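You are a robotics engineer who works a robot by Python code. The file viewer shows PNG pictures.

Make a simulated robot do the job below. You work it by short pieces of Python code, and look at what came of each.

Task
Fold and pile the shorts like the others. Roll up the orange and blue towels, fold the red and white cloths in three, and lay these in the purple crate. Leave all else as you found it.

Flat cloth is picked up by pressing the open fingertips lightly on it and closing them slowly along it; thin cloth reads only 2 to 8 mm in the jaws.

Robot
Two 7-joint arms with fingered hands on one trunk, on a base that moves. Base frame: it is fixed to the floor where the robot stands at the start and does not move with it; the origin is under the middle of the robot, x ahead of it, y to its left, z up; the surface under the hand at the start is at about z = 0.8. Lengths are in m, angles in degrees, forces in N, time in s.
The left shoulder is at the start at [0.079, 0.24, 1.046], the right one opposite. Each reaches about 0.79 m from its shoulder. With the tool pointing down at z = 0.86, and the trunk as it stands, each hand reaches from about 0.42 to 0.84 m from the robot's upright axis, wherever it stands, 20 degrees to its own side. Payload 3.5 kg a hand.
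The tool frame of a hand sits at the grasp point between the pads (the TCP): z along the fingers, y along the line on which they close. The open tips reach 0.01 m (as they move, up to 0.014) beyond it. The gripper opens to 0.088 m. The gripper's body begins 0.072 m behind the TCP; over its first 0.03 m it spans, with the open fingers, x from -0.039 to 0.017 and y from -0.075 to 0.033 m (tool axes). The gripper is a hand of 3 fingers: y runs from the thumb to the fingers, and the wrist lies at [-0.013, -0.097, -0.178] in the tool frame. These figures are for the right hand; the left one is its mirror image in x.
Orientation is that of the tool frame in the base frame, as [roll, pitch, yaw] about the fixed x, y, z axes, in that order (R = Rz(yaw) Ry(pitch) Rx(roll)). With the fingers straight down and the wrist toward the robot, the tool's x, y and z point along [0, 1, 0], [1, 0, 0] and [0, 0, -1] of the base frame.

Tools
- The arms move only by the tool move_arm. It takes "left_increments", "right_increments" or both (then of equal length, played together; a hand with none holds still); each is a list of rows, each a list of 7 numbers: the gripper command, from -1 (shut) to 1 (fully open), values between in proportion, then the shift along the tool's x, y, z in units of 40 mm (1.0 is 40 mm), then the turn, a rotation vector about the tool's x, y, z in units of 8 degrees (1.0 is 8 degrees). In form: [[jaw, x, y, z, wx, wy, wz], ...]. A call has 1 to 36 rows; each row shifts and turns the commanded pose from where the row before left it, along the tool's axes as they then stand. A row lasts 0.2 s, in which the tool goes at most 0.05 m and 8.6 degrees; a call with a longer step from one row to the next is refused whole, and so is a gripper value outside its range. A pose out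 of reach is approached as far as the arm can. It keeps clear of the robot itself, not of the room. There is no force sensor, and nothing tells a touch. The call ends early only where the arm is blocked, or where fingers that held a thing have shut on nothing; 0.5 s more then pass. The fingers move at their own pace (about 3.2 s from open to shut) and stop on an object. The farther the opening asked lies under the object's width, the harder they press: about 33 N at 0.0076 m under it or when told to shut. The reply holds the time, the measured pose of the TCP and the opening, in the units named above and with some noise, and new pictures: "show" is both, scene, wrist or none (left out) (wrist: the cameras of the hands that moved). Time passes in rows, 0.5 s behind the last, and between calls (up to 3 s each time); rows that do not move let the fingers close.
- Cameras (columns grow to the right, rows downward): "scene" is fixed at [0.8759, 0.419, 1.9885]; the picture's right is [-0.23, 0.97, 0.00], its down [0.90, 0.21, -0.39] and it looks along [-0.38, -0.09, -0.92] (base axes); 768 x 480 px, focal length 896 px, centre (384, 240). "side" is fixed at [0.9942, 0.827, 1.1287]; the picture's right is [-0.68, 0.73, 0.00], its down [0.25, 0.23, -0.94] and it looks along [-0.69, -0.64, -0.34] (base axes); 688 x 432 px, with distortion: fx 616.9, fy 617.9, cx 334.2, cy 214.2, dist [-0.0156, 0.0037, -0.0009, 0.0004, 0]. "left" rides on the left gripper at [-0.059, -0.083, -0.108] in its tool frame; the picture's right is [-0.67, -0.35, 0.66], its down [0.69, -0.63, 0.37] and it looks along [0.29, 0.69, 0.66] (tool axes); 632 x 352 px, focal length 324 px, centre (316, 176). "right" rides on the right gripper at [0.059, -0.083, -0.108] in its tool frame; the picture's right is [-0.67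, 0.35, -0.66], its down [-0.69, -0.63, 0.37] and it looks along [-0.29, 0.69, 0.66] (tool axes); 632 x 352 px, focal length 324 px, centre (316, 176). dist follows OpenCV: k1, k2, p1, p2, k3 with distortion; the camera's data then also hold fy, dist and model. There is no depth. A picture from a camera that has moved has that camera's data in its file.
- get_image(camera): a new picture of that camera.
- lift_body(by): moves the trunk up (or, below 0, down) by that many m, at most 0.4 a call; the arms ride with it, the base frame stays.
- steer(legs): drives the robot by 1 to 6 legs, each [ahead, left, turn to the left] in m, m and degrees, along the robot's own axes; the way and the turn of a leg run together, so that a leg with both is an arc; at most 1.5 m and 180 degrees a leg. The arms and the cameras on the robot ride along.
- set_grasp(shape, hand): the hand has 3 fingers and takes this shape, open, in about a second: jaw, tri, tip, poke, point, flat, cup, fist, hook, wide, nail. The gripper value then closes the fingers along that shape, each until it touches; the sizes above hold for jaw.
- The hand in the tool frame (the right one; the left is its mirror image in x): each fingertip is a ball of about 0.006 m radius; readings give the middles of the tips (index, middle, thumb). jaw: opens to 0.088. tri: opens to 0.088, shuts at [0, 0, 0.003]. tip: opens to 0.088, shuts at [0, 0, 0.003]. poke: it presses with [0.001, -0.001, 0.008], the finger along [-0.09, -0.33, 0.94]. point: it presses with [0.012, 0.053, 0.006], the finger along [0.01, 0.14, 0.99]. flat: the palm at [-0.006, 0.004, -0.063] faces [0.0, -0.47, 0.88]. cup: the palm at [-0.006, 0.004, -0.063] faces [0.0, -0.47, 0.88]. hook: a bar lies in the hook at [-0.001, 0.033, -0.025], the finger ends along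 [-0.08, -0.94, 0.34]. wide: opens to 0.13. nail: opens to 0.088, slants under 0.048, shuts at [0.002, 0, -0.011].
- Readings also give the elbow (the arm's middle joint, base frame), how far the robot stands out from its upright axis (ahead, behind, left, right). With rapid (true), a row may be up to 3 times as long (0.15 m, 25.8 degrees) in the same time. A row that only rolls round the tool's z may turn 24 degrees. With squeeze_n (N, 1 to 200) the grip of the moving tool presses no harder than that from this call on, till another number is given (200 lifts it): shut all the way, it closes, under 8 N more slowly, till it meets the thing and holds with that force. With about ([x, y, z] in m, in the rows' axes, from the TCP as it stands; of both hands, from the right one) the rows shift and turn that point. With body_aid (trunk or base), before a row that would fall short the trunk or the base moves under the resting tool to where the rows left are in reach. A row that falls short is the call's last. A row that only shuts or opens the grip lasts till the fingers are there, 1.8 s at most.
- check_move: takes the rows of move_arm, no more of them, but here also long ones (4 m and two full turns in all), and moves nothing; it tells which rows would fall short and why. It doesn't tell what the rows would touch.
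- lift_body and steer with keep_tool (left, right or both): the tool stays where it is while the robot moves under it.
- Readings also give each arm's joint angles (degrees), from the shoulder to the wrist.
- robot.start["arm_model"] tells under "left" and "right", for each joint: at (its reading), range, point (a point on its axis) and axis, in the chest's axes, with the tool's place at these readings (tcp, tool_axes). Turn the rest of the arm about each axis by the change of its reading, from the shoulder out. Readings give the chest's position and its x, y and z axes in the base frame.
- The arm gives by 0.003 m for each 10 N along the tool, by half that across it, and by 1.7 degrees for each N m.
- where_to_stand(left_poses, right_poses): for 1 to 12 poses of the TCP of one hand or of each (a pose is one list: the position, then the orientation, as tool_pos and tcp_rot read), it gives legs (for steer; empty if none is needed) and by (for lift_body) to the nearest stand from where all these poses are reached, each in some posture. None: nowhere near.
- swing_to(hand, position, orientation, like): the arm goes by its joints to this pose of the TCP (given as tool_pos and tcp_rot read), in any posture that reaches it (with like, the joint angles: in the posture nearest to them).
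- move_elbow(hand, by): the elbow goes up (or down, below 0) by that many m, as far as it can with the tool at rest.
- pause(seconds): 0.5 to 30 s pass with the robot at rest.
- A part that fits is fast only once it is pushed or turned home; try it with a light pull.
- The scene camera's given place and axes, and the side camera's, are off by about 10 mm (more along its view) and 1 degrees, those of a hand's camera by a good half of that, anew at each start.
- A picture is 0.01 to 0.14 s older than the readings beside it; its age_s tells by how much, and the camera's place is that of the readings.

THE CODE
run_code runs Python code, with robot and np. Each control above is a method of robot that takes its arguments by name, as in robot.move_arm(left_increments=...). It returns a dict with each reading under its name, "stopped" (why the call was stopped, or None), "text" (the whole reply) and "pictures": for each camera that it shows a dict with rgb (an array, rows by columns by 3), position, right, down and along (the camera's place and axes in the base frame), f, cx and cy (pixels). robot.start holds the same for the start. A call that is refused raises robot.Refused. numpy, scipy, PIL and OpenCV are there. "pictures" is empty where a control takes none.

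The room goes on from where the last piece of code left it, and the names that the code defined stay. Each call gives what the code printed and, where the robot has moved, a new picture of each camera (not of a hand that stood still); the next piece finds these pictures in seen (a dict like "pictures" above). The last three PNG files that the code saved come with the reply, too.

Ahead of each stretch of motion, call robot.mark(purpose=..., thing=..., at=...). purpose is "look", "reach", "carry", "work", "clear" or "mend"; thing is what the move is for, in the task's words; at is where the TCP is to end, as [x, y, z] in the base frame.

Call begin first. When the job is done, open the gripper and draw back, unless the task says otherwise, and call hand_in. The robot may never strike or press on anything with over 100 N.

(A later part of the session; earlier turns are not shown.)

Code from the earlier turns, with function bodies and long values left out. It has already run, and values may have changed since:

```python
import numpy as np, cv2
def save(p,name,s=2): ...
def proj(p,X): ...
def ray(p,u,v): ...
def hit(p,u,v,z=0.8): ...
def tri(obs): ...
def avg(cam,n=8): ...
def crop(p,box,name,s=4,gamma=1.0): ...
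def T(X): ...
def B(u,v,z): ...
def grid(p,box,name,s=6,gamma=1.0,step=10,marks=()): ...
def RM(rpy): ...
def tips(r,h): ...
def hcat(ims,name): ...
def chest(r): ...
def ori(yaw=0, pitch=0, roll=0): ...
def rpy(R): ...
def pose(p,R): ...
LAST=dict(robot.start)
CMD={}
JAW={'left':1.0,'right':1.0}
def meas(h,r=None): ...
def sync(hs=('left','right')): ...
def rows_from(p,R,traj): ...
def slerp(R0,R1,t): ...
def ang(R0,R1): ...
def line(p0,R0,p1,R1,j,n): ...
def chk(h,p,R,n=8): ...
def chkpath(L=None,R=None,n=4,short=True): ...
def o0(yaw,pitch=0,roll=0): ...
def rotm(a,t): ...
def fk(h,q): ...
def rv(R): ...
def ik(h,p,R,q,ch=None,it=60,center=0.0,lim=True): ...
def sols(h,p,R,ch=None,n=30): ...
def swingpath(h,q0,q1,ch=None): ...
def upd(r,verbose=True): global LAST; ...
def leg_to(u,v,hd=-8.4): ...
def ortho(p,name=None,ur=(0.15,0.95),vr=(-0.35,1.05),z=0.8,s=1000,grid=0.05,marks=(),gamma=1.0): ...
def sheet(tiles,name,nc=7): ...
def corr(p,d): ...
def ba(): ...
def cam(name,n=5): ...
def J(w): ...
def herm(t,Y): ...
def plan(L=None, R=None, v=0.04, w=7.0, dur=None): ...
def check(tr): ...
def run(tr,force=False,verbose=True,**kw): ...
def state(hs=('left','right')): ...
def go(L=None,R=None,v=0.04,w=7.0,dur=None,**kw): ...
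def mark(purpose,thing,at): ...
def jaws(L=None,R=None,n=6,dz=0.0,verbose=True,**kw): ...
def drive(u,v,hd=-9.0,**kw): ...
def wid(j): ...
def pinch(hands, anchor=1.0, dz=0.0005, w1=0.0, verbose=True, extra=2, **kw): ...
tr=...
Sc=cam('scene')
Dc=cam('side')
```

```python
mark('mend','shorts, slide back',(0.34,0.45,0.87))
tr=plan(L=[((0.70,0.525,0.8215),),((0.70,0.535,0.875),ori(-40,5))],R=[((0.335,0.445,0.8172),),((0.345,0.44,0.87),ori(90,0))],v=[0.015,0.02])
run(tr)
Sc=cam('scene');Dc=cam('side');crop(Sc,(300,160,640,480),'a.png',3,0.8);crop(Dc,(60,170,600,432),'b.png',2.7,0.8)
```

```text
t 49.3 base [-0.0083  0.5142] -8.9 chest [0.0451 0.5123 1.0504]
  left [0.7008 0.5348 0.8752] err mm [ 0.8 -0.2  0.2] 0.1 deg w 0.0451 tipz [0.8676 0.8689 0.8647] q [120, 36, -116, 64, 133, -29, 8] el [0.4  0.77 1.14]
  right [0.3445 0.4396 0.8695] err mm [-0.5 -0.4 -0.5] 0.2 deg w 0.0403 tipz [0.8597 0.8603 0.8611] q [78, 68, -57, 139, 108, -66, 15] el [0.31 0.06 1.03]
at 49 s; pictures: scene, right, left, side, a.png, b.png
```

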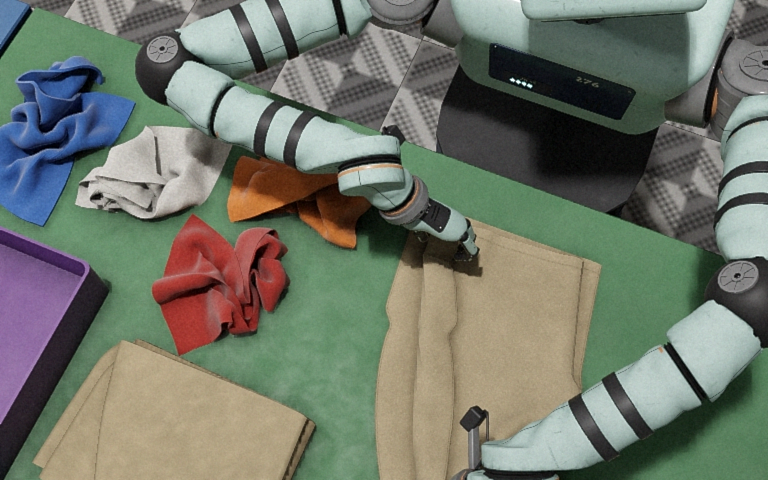

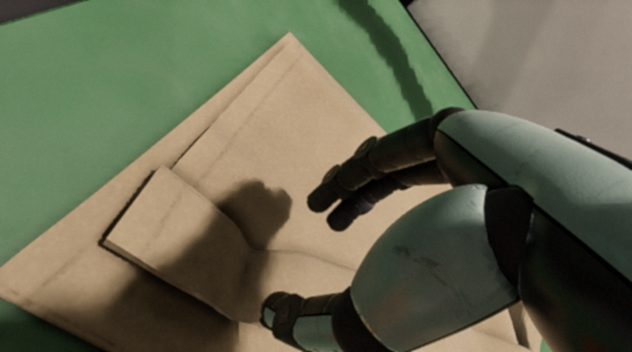

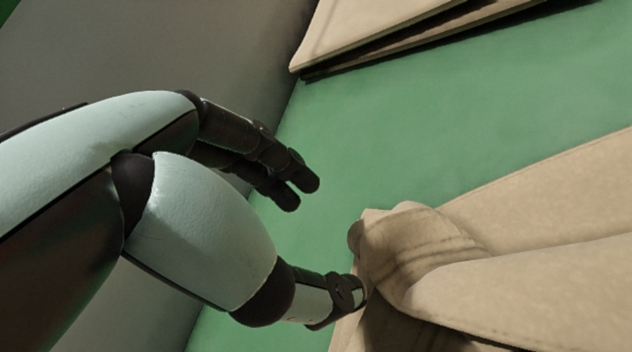

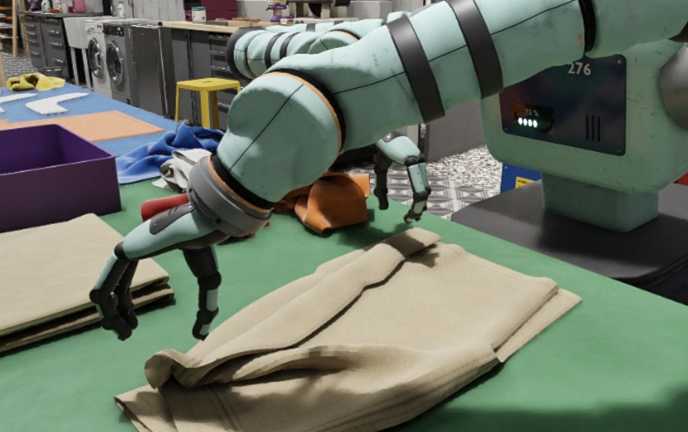

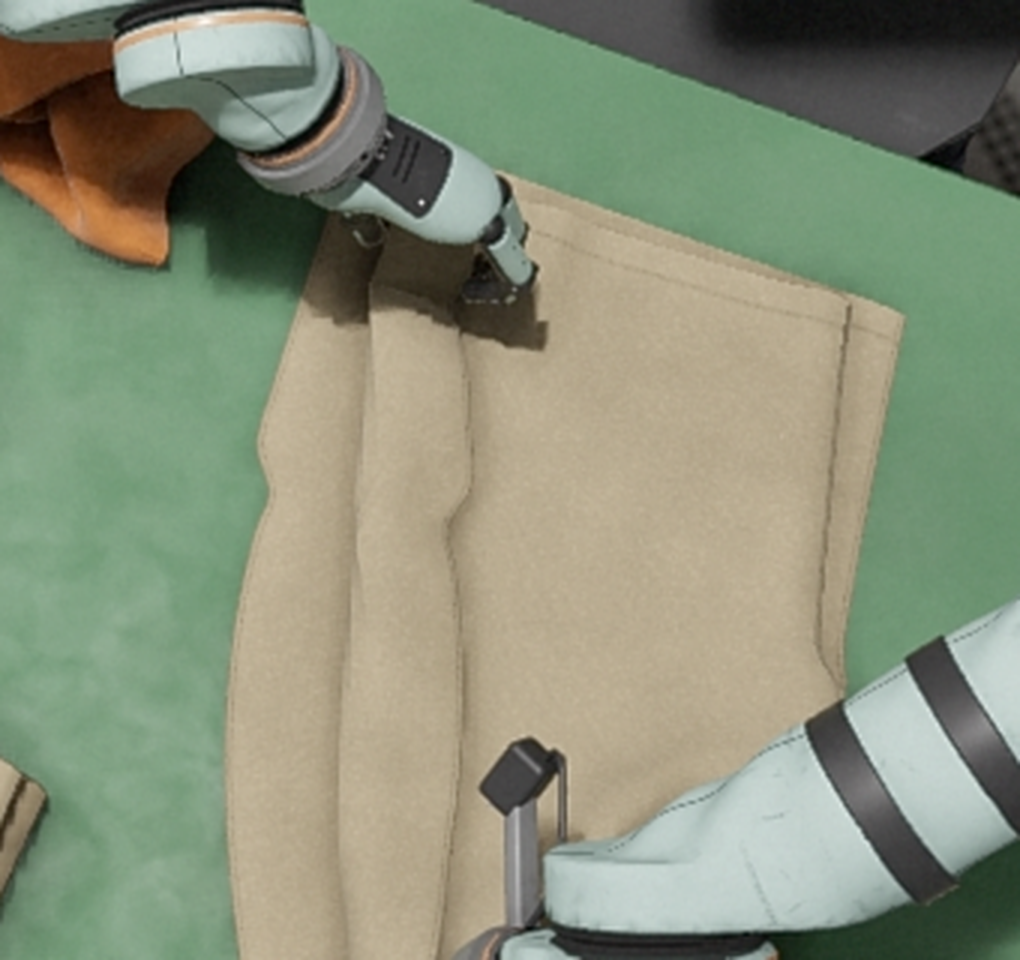

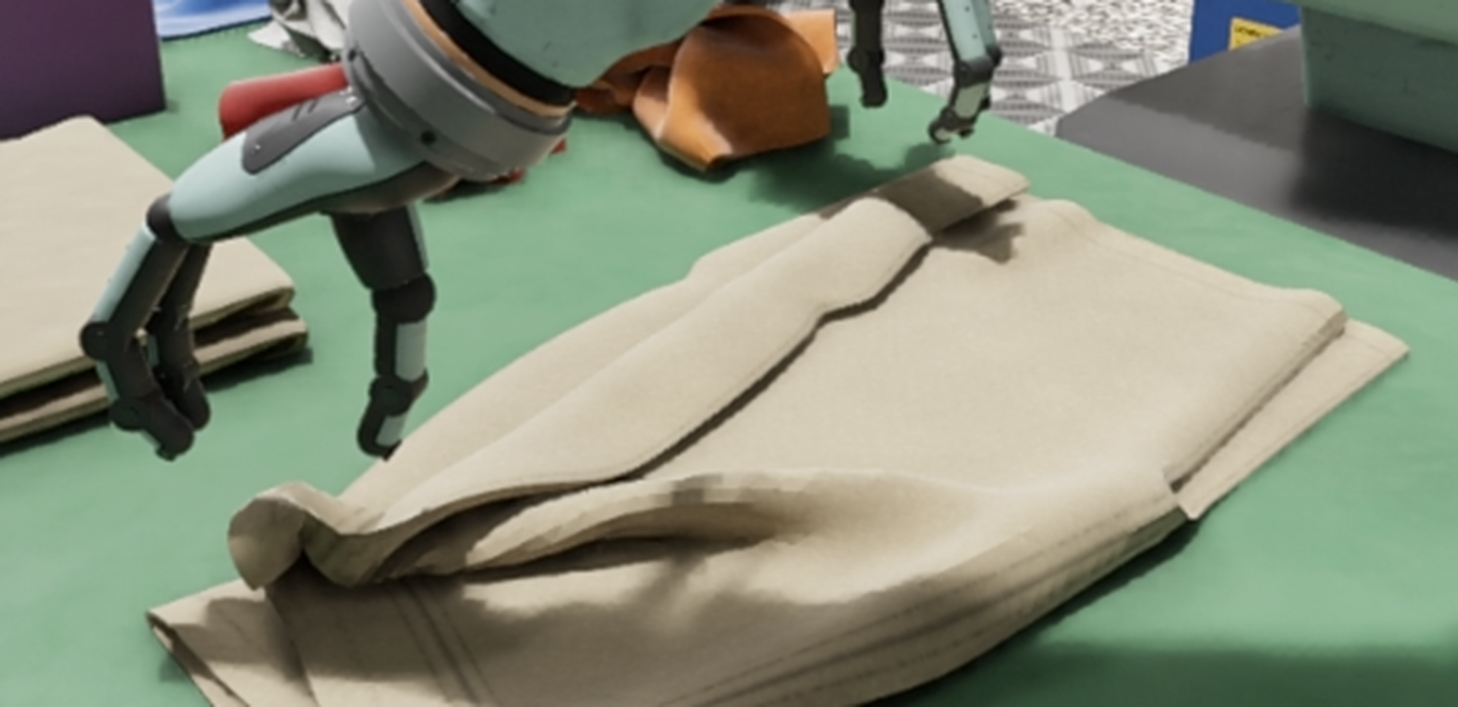

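```python
Sc=cam('scene');Dc=cam('side');Lc=cam('left');Rc=cam('right')
grid(Dc,(105,215,455,425),'a.png',4.2,0.8,step=20);grid(Lc,(320,170,632,352),'b.png',4.6,0.7,step=20)
hcat([ortho(Sc,None,(0.22,0.8),(0.33,0.73),0.81,1600),ortho(Rc,None,(0.22,0.8),(0.33,0.73),0.81,1600)],'c.png')
```

```text
at 49 s; pictures: a.png, b.png, c.png
```

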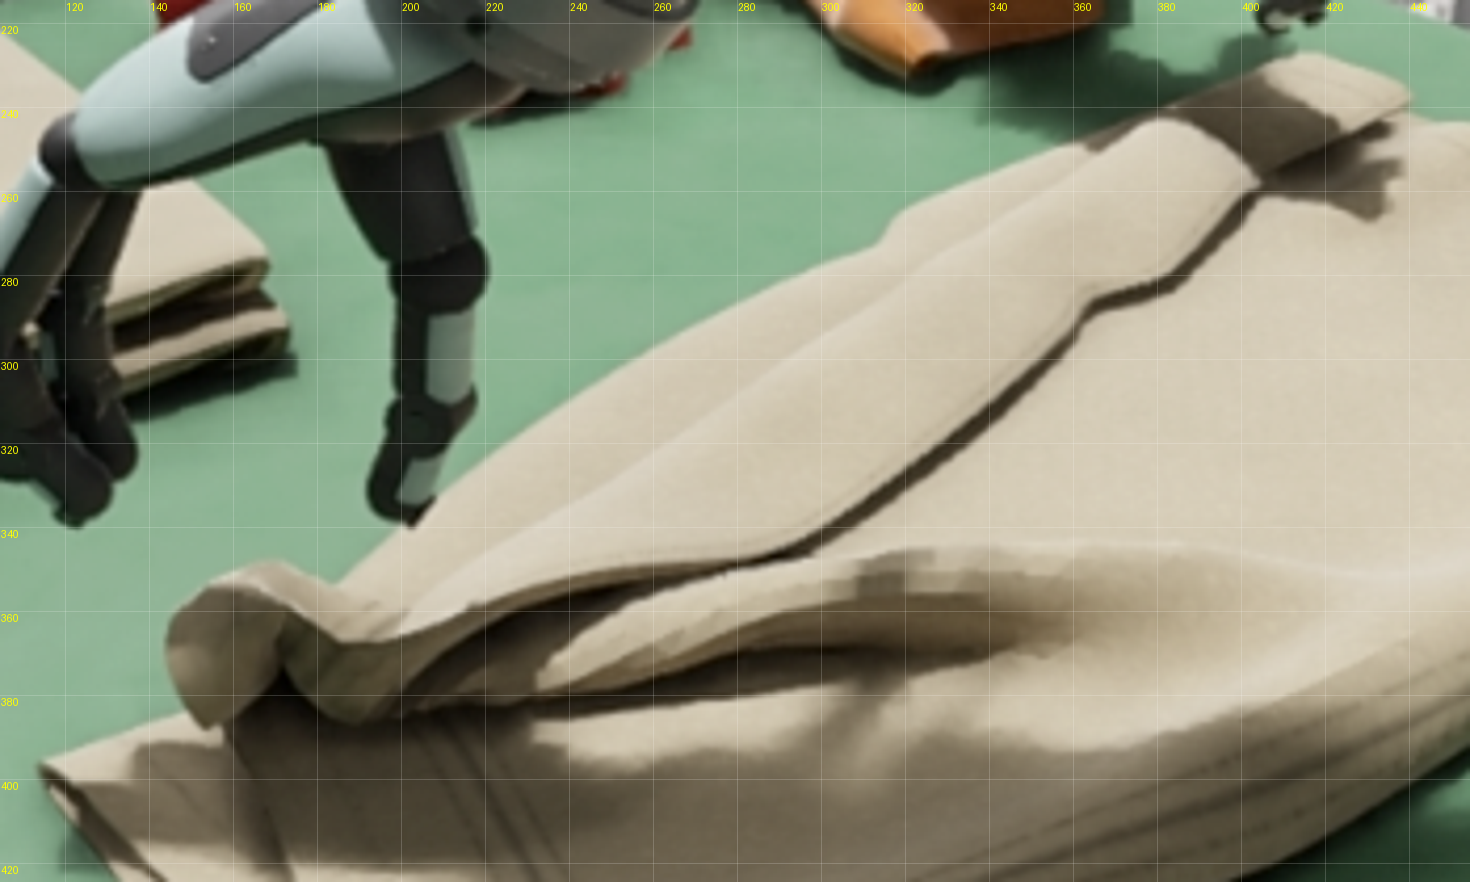

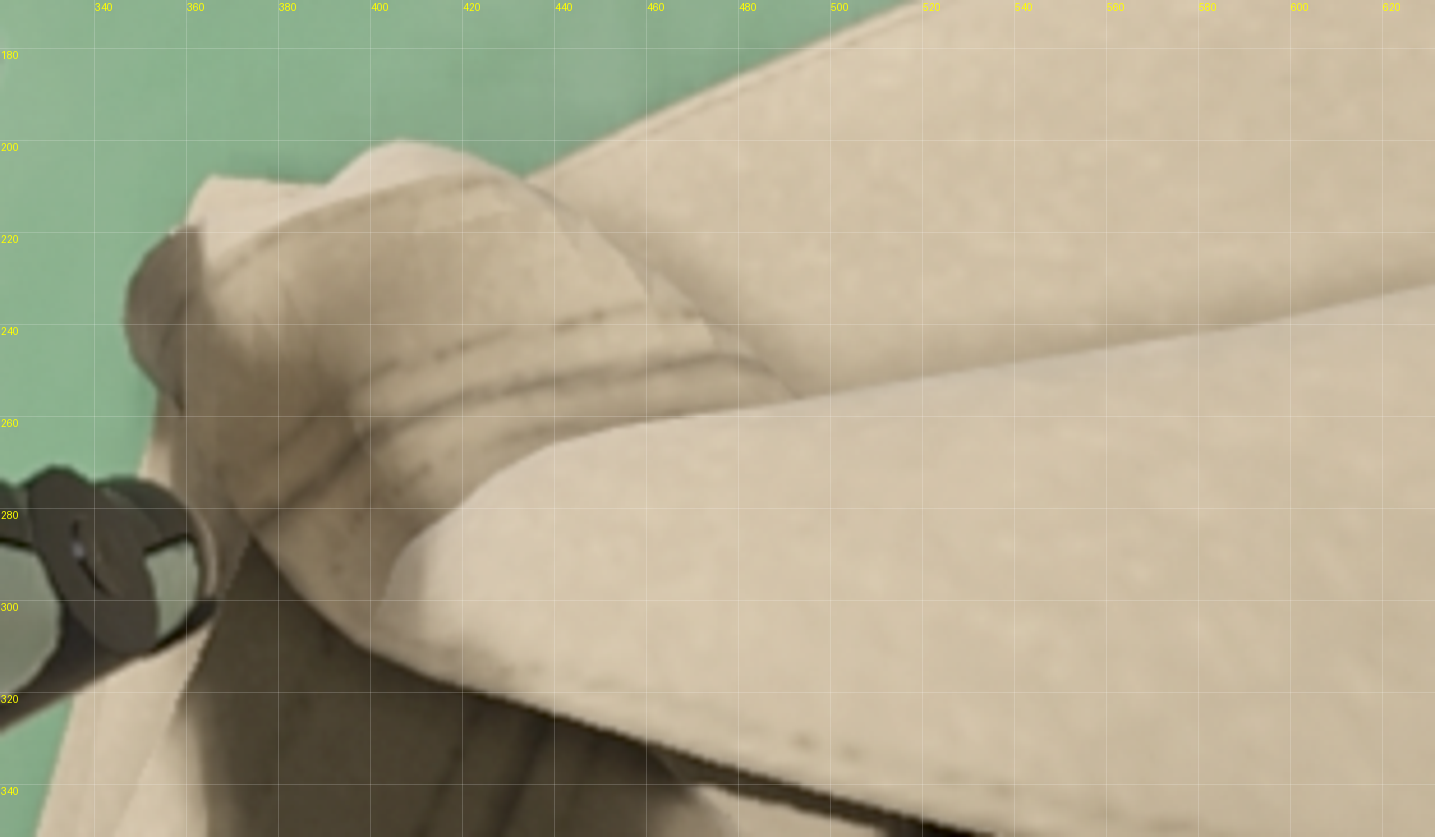

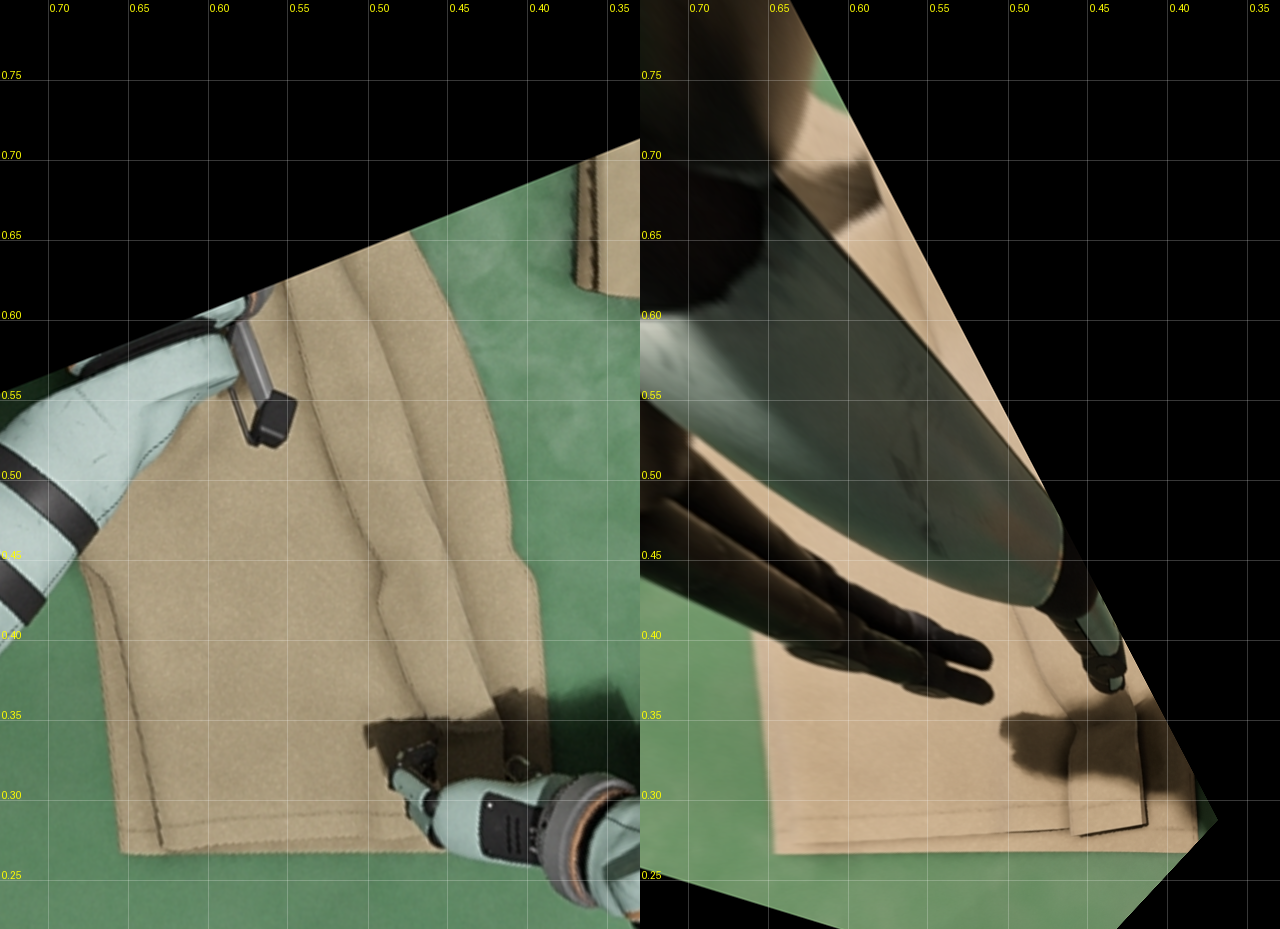

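```python
def curve3d(pa,pts,pb,poly,zr=(0.795,0.95)):
    poly=np.array(poly,float);dense=np.concatenate([np.linspace(a,b,40) for a,b in zip(poly[:-1],poly[1:])]);out=[]
    for u,v in pts:
        Xs=np.array([hit(pa,u,v,z) for z in np.arange(*zr,0.0005)]);d=np.linalg.norm(proj(pb,Xs)[:,None]-dense[None],axis=2).min(1);i=np.nanargmin(d);out.append(T(Xs[i]));print((u,v),T(Xs[i]),round(d[i],1))
    return out
polyS=[proj(Sc,B(u,v,0.81)) for u,v in ((.352,.463),(.37,.474),(.40,.486),(.425,.494),(.443,.490),(.47,.505),(.5,.52),(.55,.539),(.59,.548),(.62,.551))]
curve3d(Dc,[(395,266),(382,280),(363,286),(345,305),(320,326),(295,343),(270,348),(245,350)],Sc,polyS)
print();curve3d(Dc,[(240,353),(220,362),(205,372),(190,386),(175,378),(165,380),(153,387)],Lc,[(530,351),(470,335),(420,320),(395,308),(375,285),(358,255),(347,240),(355,222)])
print(T(tri([(Dc,440,238),(Rc,161,166)])[0]),T(tri([(Dc,114,396),(Lc,365,208)])[0]))
```

```text
(395, 266) [0.3867 0.4801 0.8165] 0.2
(382, 280) [0.4191 0.4921 0.8125] 0.2
(363, 286) [0.449  0.4926 0.8145] 0.3
(345, 305) [0.4957 0.517  0.8165] 0.1
(320, 326) [0.5437 0.536  0.8175] 0.3
(295, 343) [0.581  0.5458 0.8175] 0.2
(270, 348) [0.6112 0.5497 0.826 ] 0.0
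(245, 350) [0.6343 0.5452 0.831 ] 9.9

(240, 353) [0.644  0.5535 0.836 ] 0.4
(220, 362) [0.6646 0.5555 0.8365] 0.3
(205, 372) [0.6788 0.555  0.8325] 0.2
(190, 386) [0.6922 0.5528 0.8235] 0.4
(175, 378) [0.7008 0.5442 0.8305] 0.9
(165, 380) [0.7079 0.5402 0.8295] 0.2
(153, 387) [0.7171 0.536  0.8245] 0.5
[0.2791 0.4555 0.8172] [0.7394 0.5021 0.8062]
at 49 s; pictures: none, as the robot has not moved
```

```python
def jawoff(h,which,w):
    if which=='thumb': return np.array([0,-(w/2+0.006),0.0025])
    return np.array([-0.002 if h=='right' else 0.002,w/2+0.006,0.003])
def tcp_for(h,which,pt,R,w): return T(B(*pt)-R@jawoff(h,which,w))
def scoop(h,which,p1,w1=0.0,n=6,R=None,extra=2):
    p,Q=CMD[h];w0=wid(JAW[h]);a=p+Q@jawoff(h,which,w0);b=B(*p1);x=[]
    for k in range(1,n+1):
        t=k/n;w=w0+(w1-w0)*t;S=Q if R is None else slerp(Q,R,t);x.append((a+(b-a)*t-S@jawoff(h,which,w),S,J(w)))
    return x+[x[-1]]*extra
print(T(tri([(Dc,233,375),(Lc,470,341)])[0]))
RR=ori(108,-30);RL=ori(-85,30)
nR=np.array([np.cos(np.radians(108)),np.sin(np.radians(108)),0]);eR=np.array([0.385,0.480,0.8145]);eL=np.array([0.662,0.5555,0.829])
pR=tcp_for('right','fingers',eR+0.018*nR,RR,0.025);pL=tcp_for('left','thumb',eL+[0,0.018,0],RL,0.025);print(pR,pL)
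tr=plan(L=[(pL+[0,0.003,0.03],RL,J(0.025)),(pL,)],R=[(pR+[0,0.003,0.03],RR,J(0.025)),(pR,)],v=[0.03,0.012])
mark('mend','shorts, turned-back side edge',pR);run(tr)
Dc=cam('side');crop(Dc,(60,130,600,432),'b.png',2.7,0.8)
```

```text
[0.6533 0.5563 0.819 ]
[0.382  0.4827 0.8263] [0.6633 0.5588 0.8404]
t 53.0 base [-0.0083  0.5142] -8.9 chest [0.0459 0.5133 1.0493]
  left [0.6634 0.5578 0.8398] err mm [ 0.1 -1.  -0.6] 0.2 deg w 0.024 tipz [0.8398 0.8403 0.8211] q [78, 33, -41, 47, 144, -78, -55] el [0.38 0.82 0.95]
  right [0.3818 0.4824 0.8262] err mm [-0.2 -0.3 -0.1] 0.2 deg w 0.0234 tipz [0.8086 0.8083 0.8273] q [100, 40, -78, 117, 117, -93, 17] el [0.4  0.2  1.06]
at 53 s; pictures: scene, right, left, side, b.png
```

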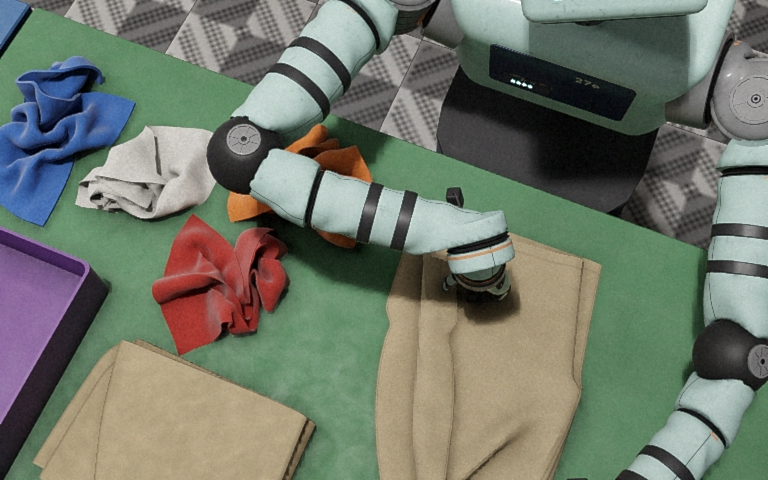

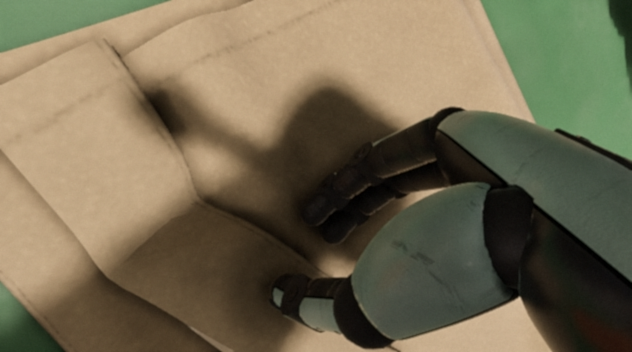

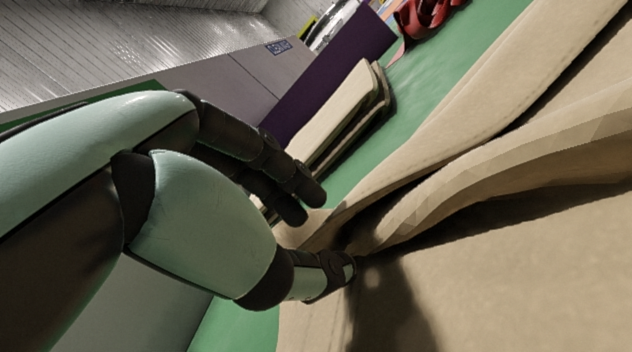

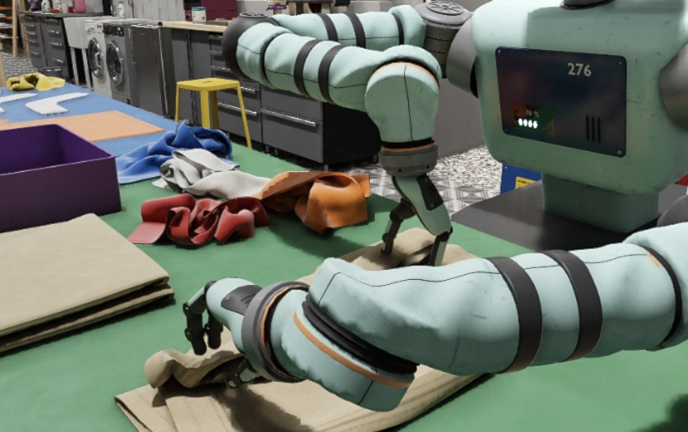

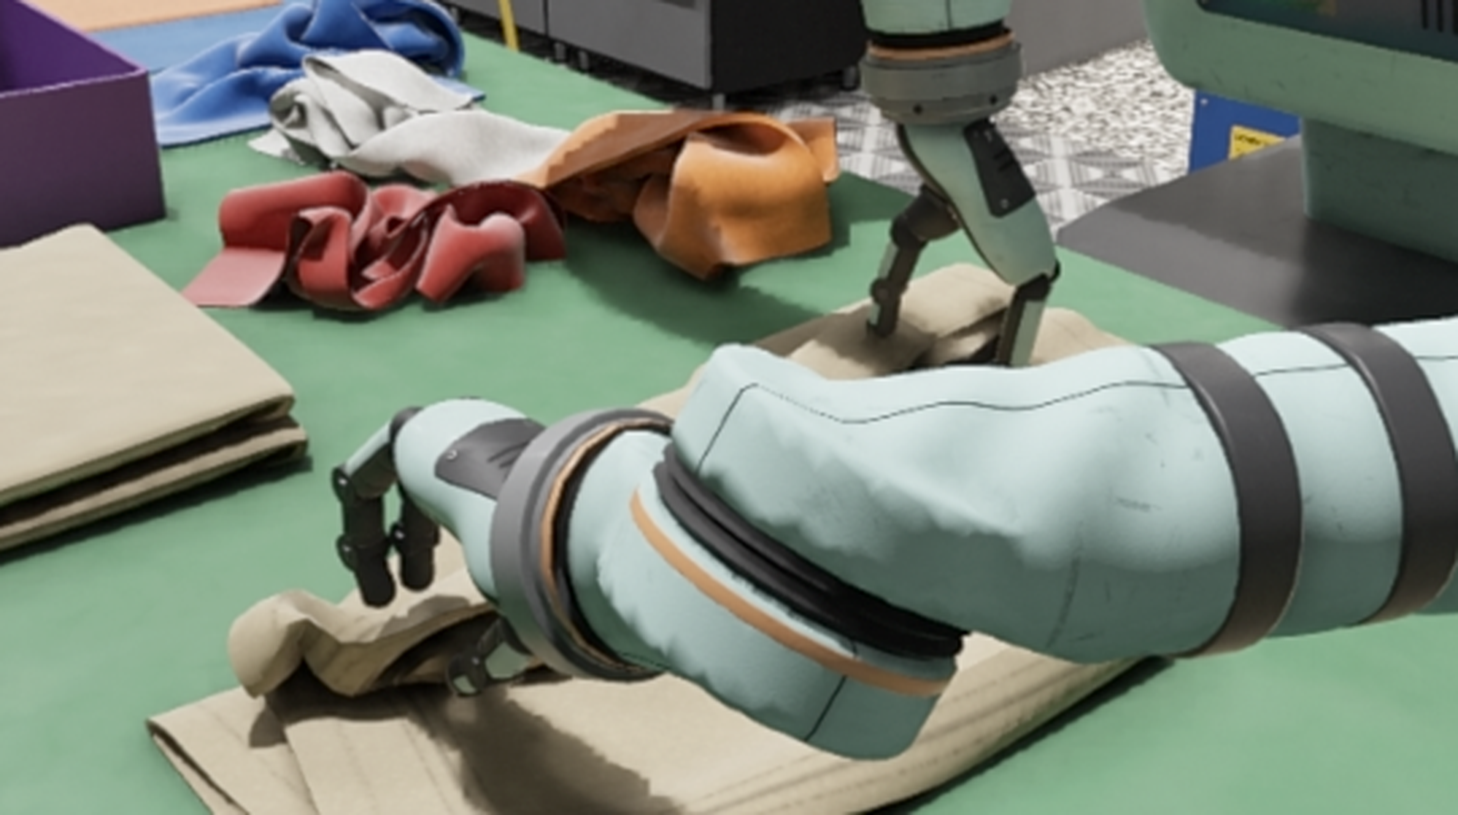

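```python
tr={'right':scoop('right','fingers',eR-0.010*nR+[0,0,0.0003],n=7),'left':scoop('left','thumb',eL+[0,-0.010,0],n=7)}
mark('mend','shorts, turned-back side edge',T(tr['right'][-1][0]));run(tr)
Dc=cam('side');crop(Dc,(60,130,600,432),'b.png',2.7,0.8)
```

```text
t 55.3 base [-0.0083  0.5142] -8.9 chest [0.0458 0.5132 1.0493]
  right [0.3868 0.4658 0.8198] err mm [-0.5 -0.6 -0.6] 0.2 deg w 0.0 tipz [0.8101 0.8119 0.8106] q [98, 43, -78, 118, 116, -93, 15] el [0.39 0.19 1.05]
  left [0.6618 0.5403 0.8344] err mm [-0.6 -1.3  0.2] 0.2 deg w 0.0038 tipz [0.8287 0.8295 0.8256] q [78, 31, -41, 46, 142, -76, -55] el [0.38 0.81 0.95]
at 56 s; pictures: scene, right, left, side, b.png
```

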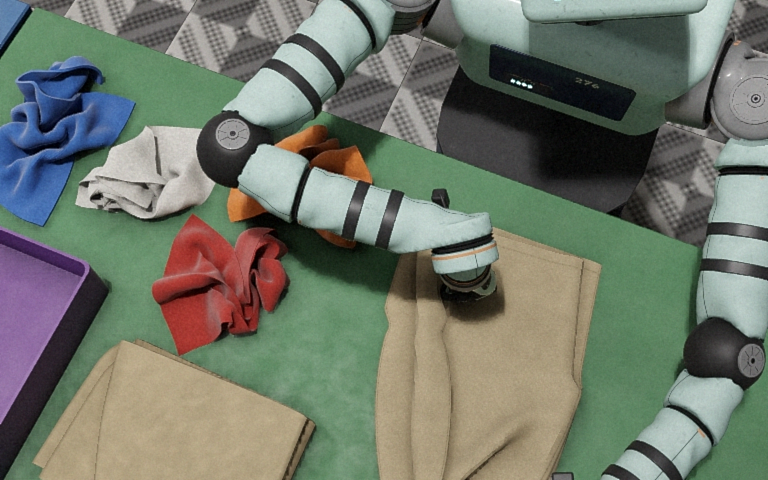

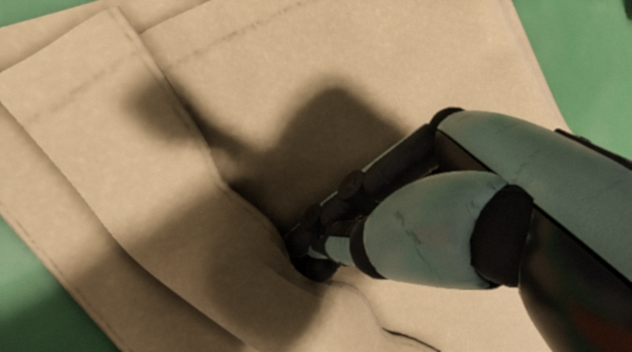

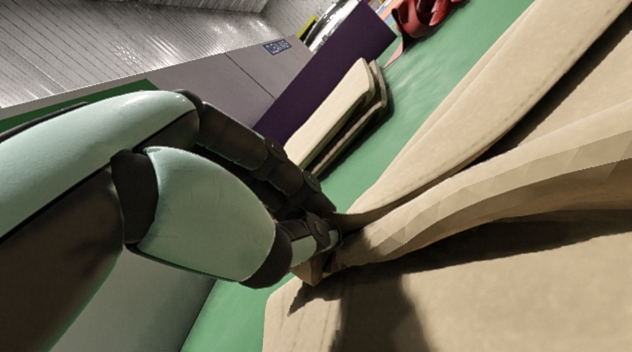

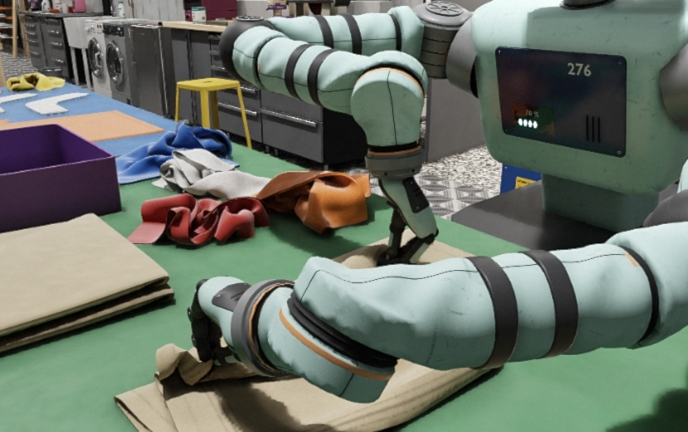

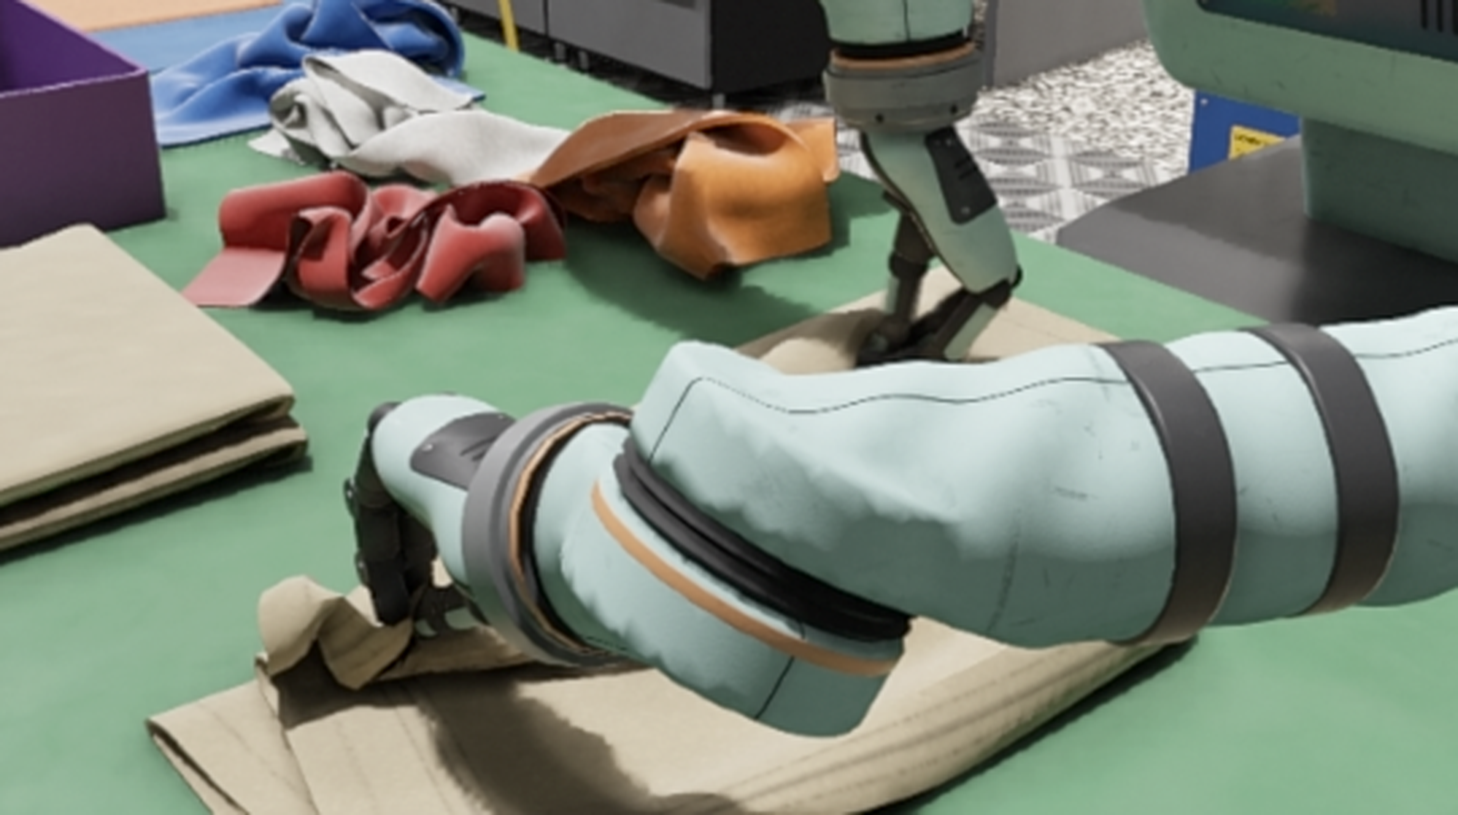

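```python
Rc=cam('right');grid(Rc,(180,140,440,352),'a.png',5,0.5,step=20,marks=proj(Rc,tips(LAST,'right')));print(LAST['right_fingertips'],LAST['left_fingertips'])
```

```text
[[0.005, 0.0017, 0.0033], [-0.0095, -0.0012, 0.0029], [-0.0009, 0.0007, 0.0033]] [[-0.0061, 0.0069, 0.0037], [0.0063, 0.0039, 0.001], [-0.0021, -0.004, 0.0009]]
at 58 s; pictures: a.png
```

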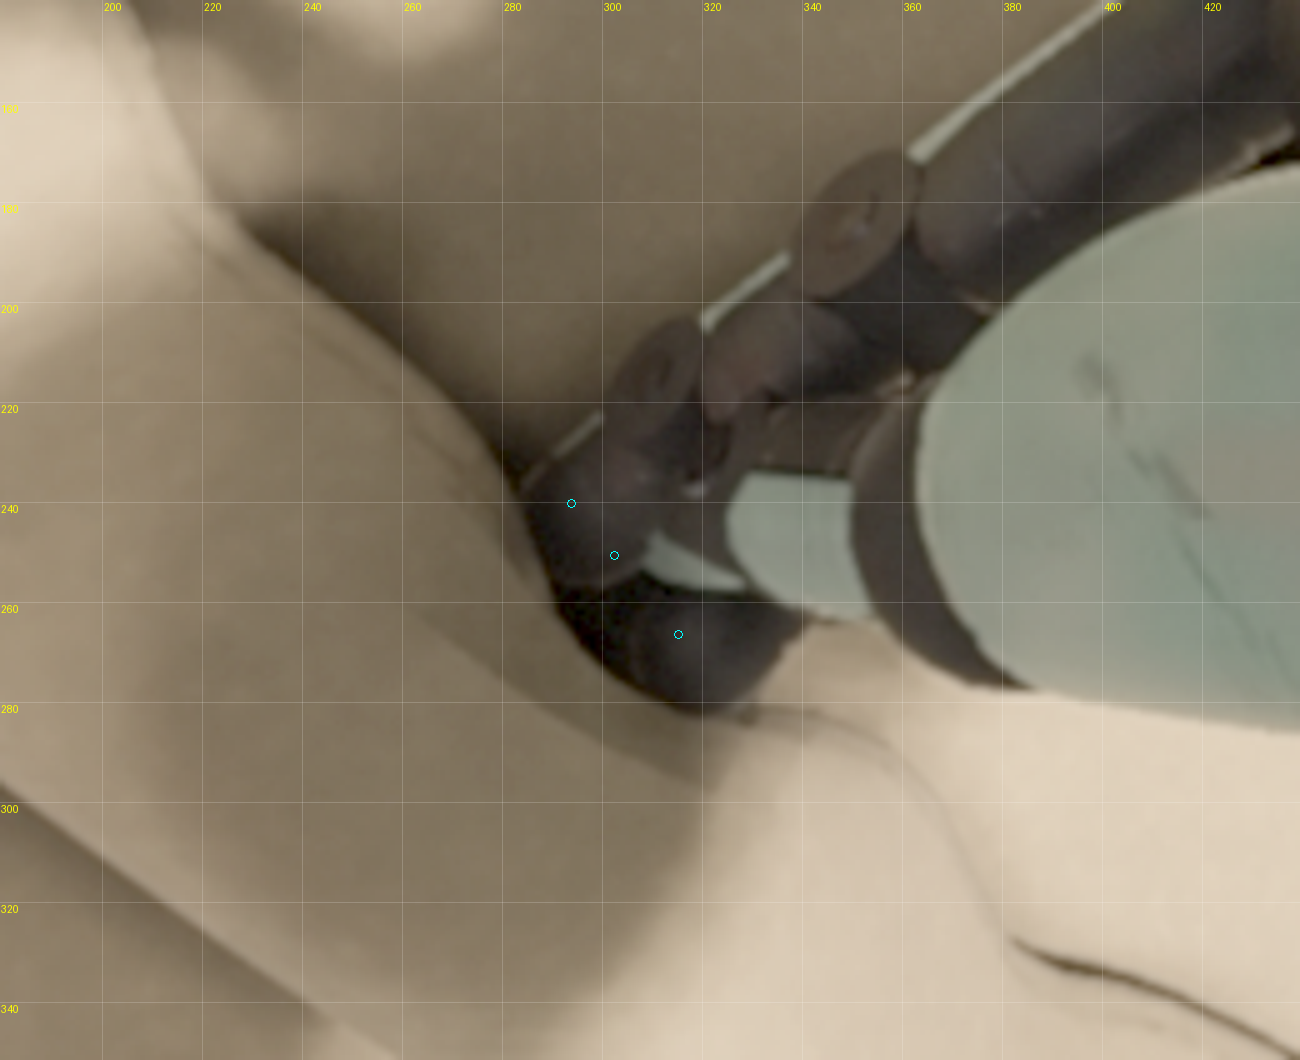

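```python
tr=plan(L=[((0.660,0.515,0.868),ori(-80,18)),((0.656,0.475,0.86),ori(-75,8))],R=[((0.392,0.435,0.829),ori(105,-28)),((0.396,0.395,0.829),ori(100,-25))],v=0.012)
mark('mend','shorts, turn side edge out',(0.656,0.475,0.86));run(tr)
Dc=cam('side');crop(Dc,(60,130,600,432),'b.png',2.7,0.8)
```

```text
t 60.9 base [-0.0083  0.5142] -8.9 chest [0.0458 0.5125 1.0494]
  left [0.656  0.4733 0.8594] err mm [-0.  -1.7 -0.6] 0.4 deg w 0.0003 tipz [0.8521 0.8535 0.8515] q [93, 28, -59, 54, 121, -66, -22] el [0.4  0.77 1.01]
  right [0.3955 0.3938 0.8278] err mm [-0.5 -1.2 -1.2] 0.4 deg w 0.0 tipz [0.8166 0.8199 0.8228] q [92, 60, -73, 125, 117, -88, 9] el [0.35 0.1  1.06]
at 61 s; pictures: scene, right, left, side, b.png
```

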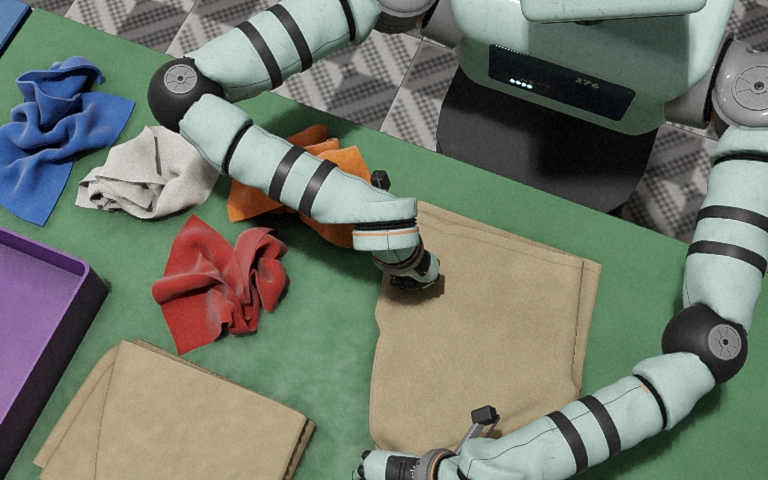

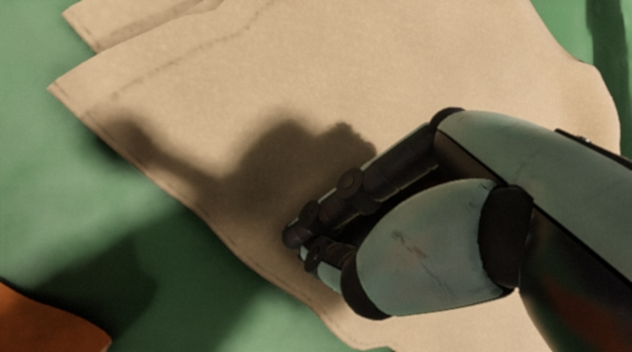

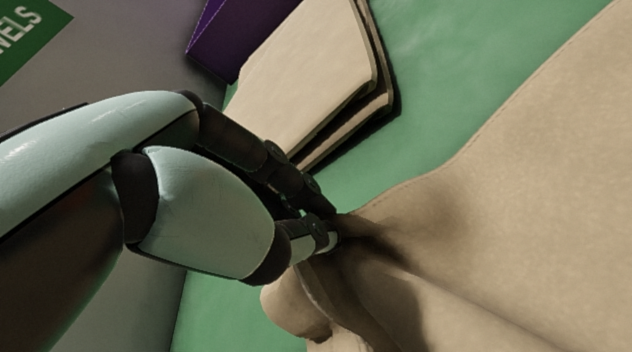

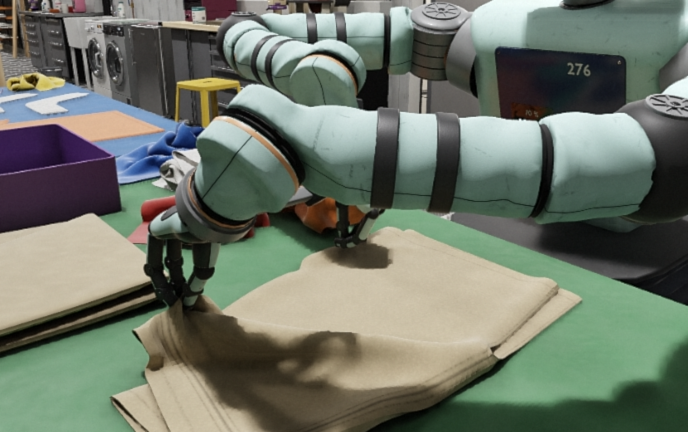

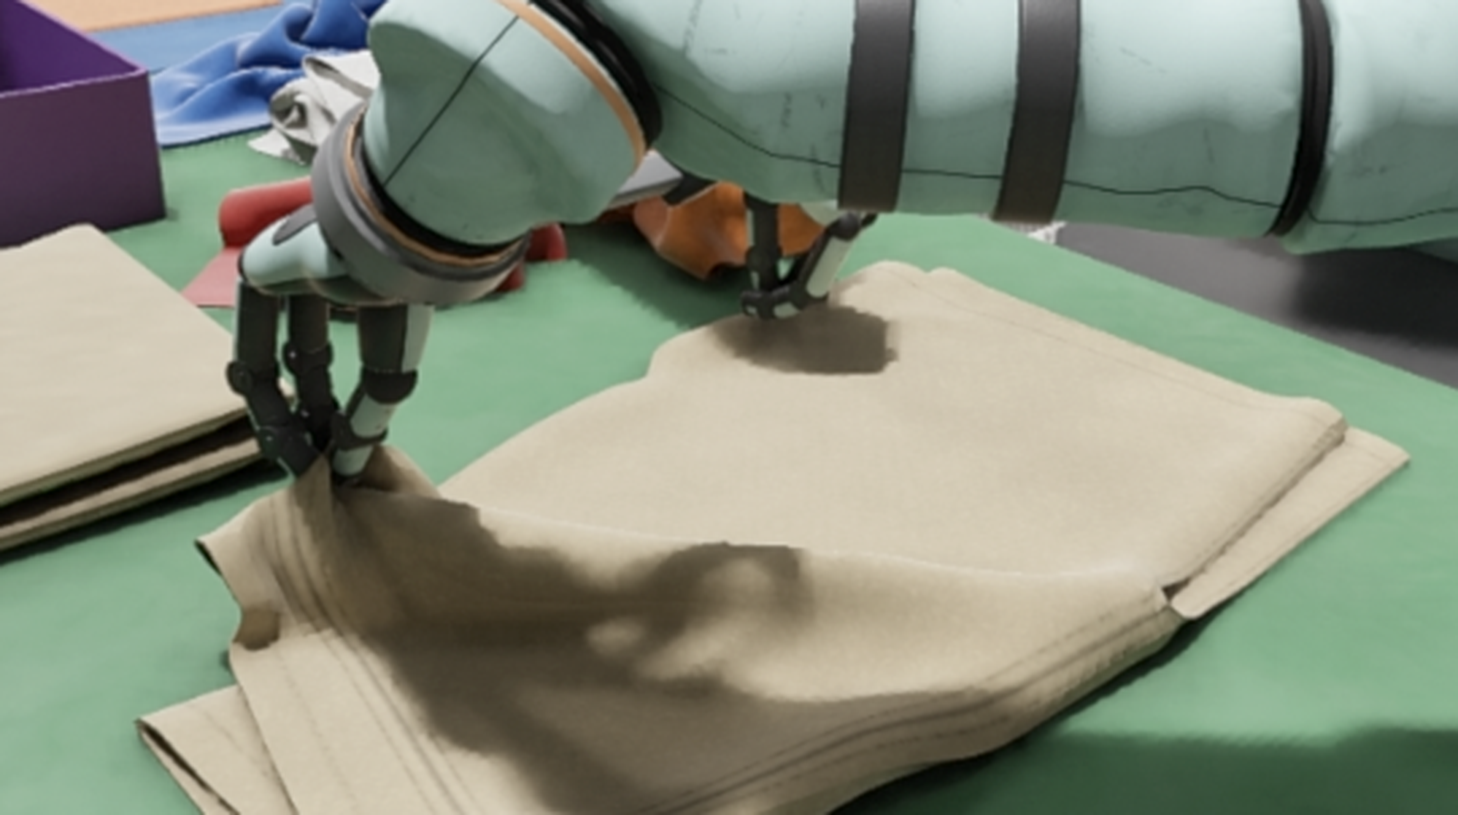

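```python
mark('work','shorts, lay side edge down',(0.657,0.462,0.82))
go(L=[((0.657,0.462,0.822),ori(-75,0))],R=[((0.41,0.385,0.87),ori(85,-15),J(0.03))],v=0.015,verbose=False)
jaws(L=0.03,n=2,verbose=False)
mark('reach','shorts, waistband',(0.70,0.64,0.90))
tr=plan(L=[((0.66,0.475,0.875),ori(-65,0),J(0.05)),((0.69,0.65,0.90),ori(-15,0))],R=[((0.44,0.39,0.90),ori(70,-5),J(0.05)),((0.62,0.44,0.92),ori(20,0))],v=0.035)
run(tr)
Dc=cam('side');crop(Dc,(60,130,600,432),'b.png',2.7,0.8)
Lc=cam('left');Rc=cam('right');Sc=cam('scene')
hcat([ortho(p,None,(0.22,0.85),(0.33,0.76),0.808,1150) for p in (Sc,Lc,Rc)],'a.png')
```

```text
t 68.1 base [-0.0083  0.5142] -8.9 chest [0.046  0.5131 1.0494]
  left [0.6902 0.6493 0.899 ] err mm [ 0.2 -0.7 -1. ] 0.2 deg w 0.048 tipz [0.8897 0.8903 0.8904] q [102, 54, -78, 78, 93, -66, 57] el [0.38 0.88 1.09]
  right [0.6193 0.4395 0.9191] err mm [-0.7 -0.5 -0.9] 0.3 deg w 0.0477 tipz [0.9106 0.9098 0.9102] q [101, 52, -71, 94, 90, -78, 71] el [0.38 0.15 1.09]
at 68 s; pictures: scene, right, left, side, b.png, a.png
```

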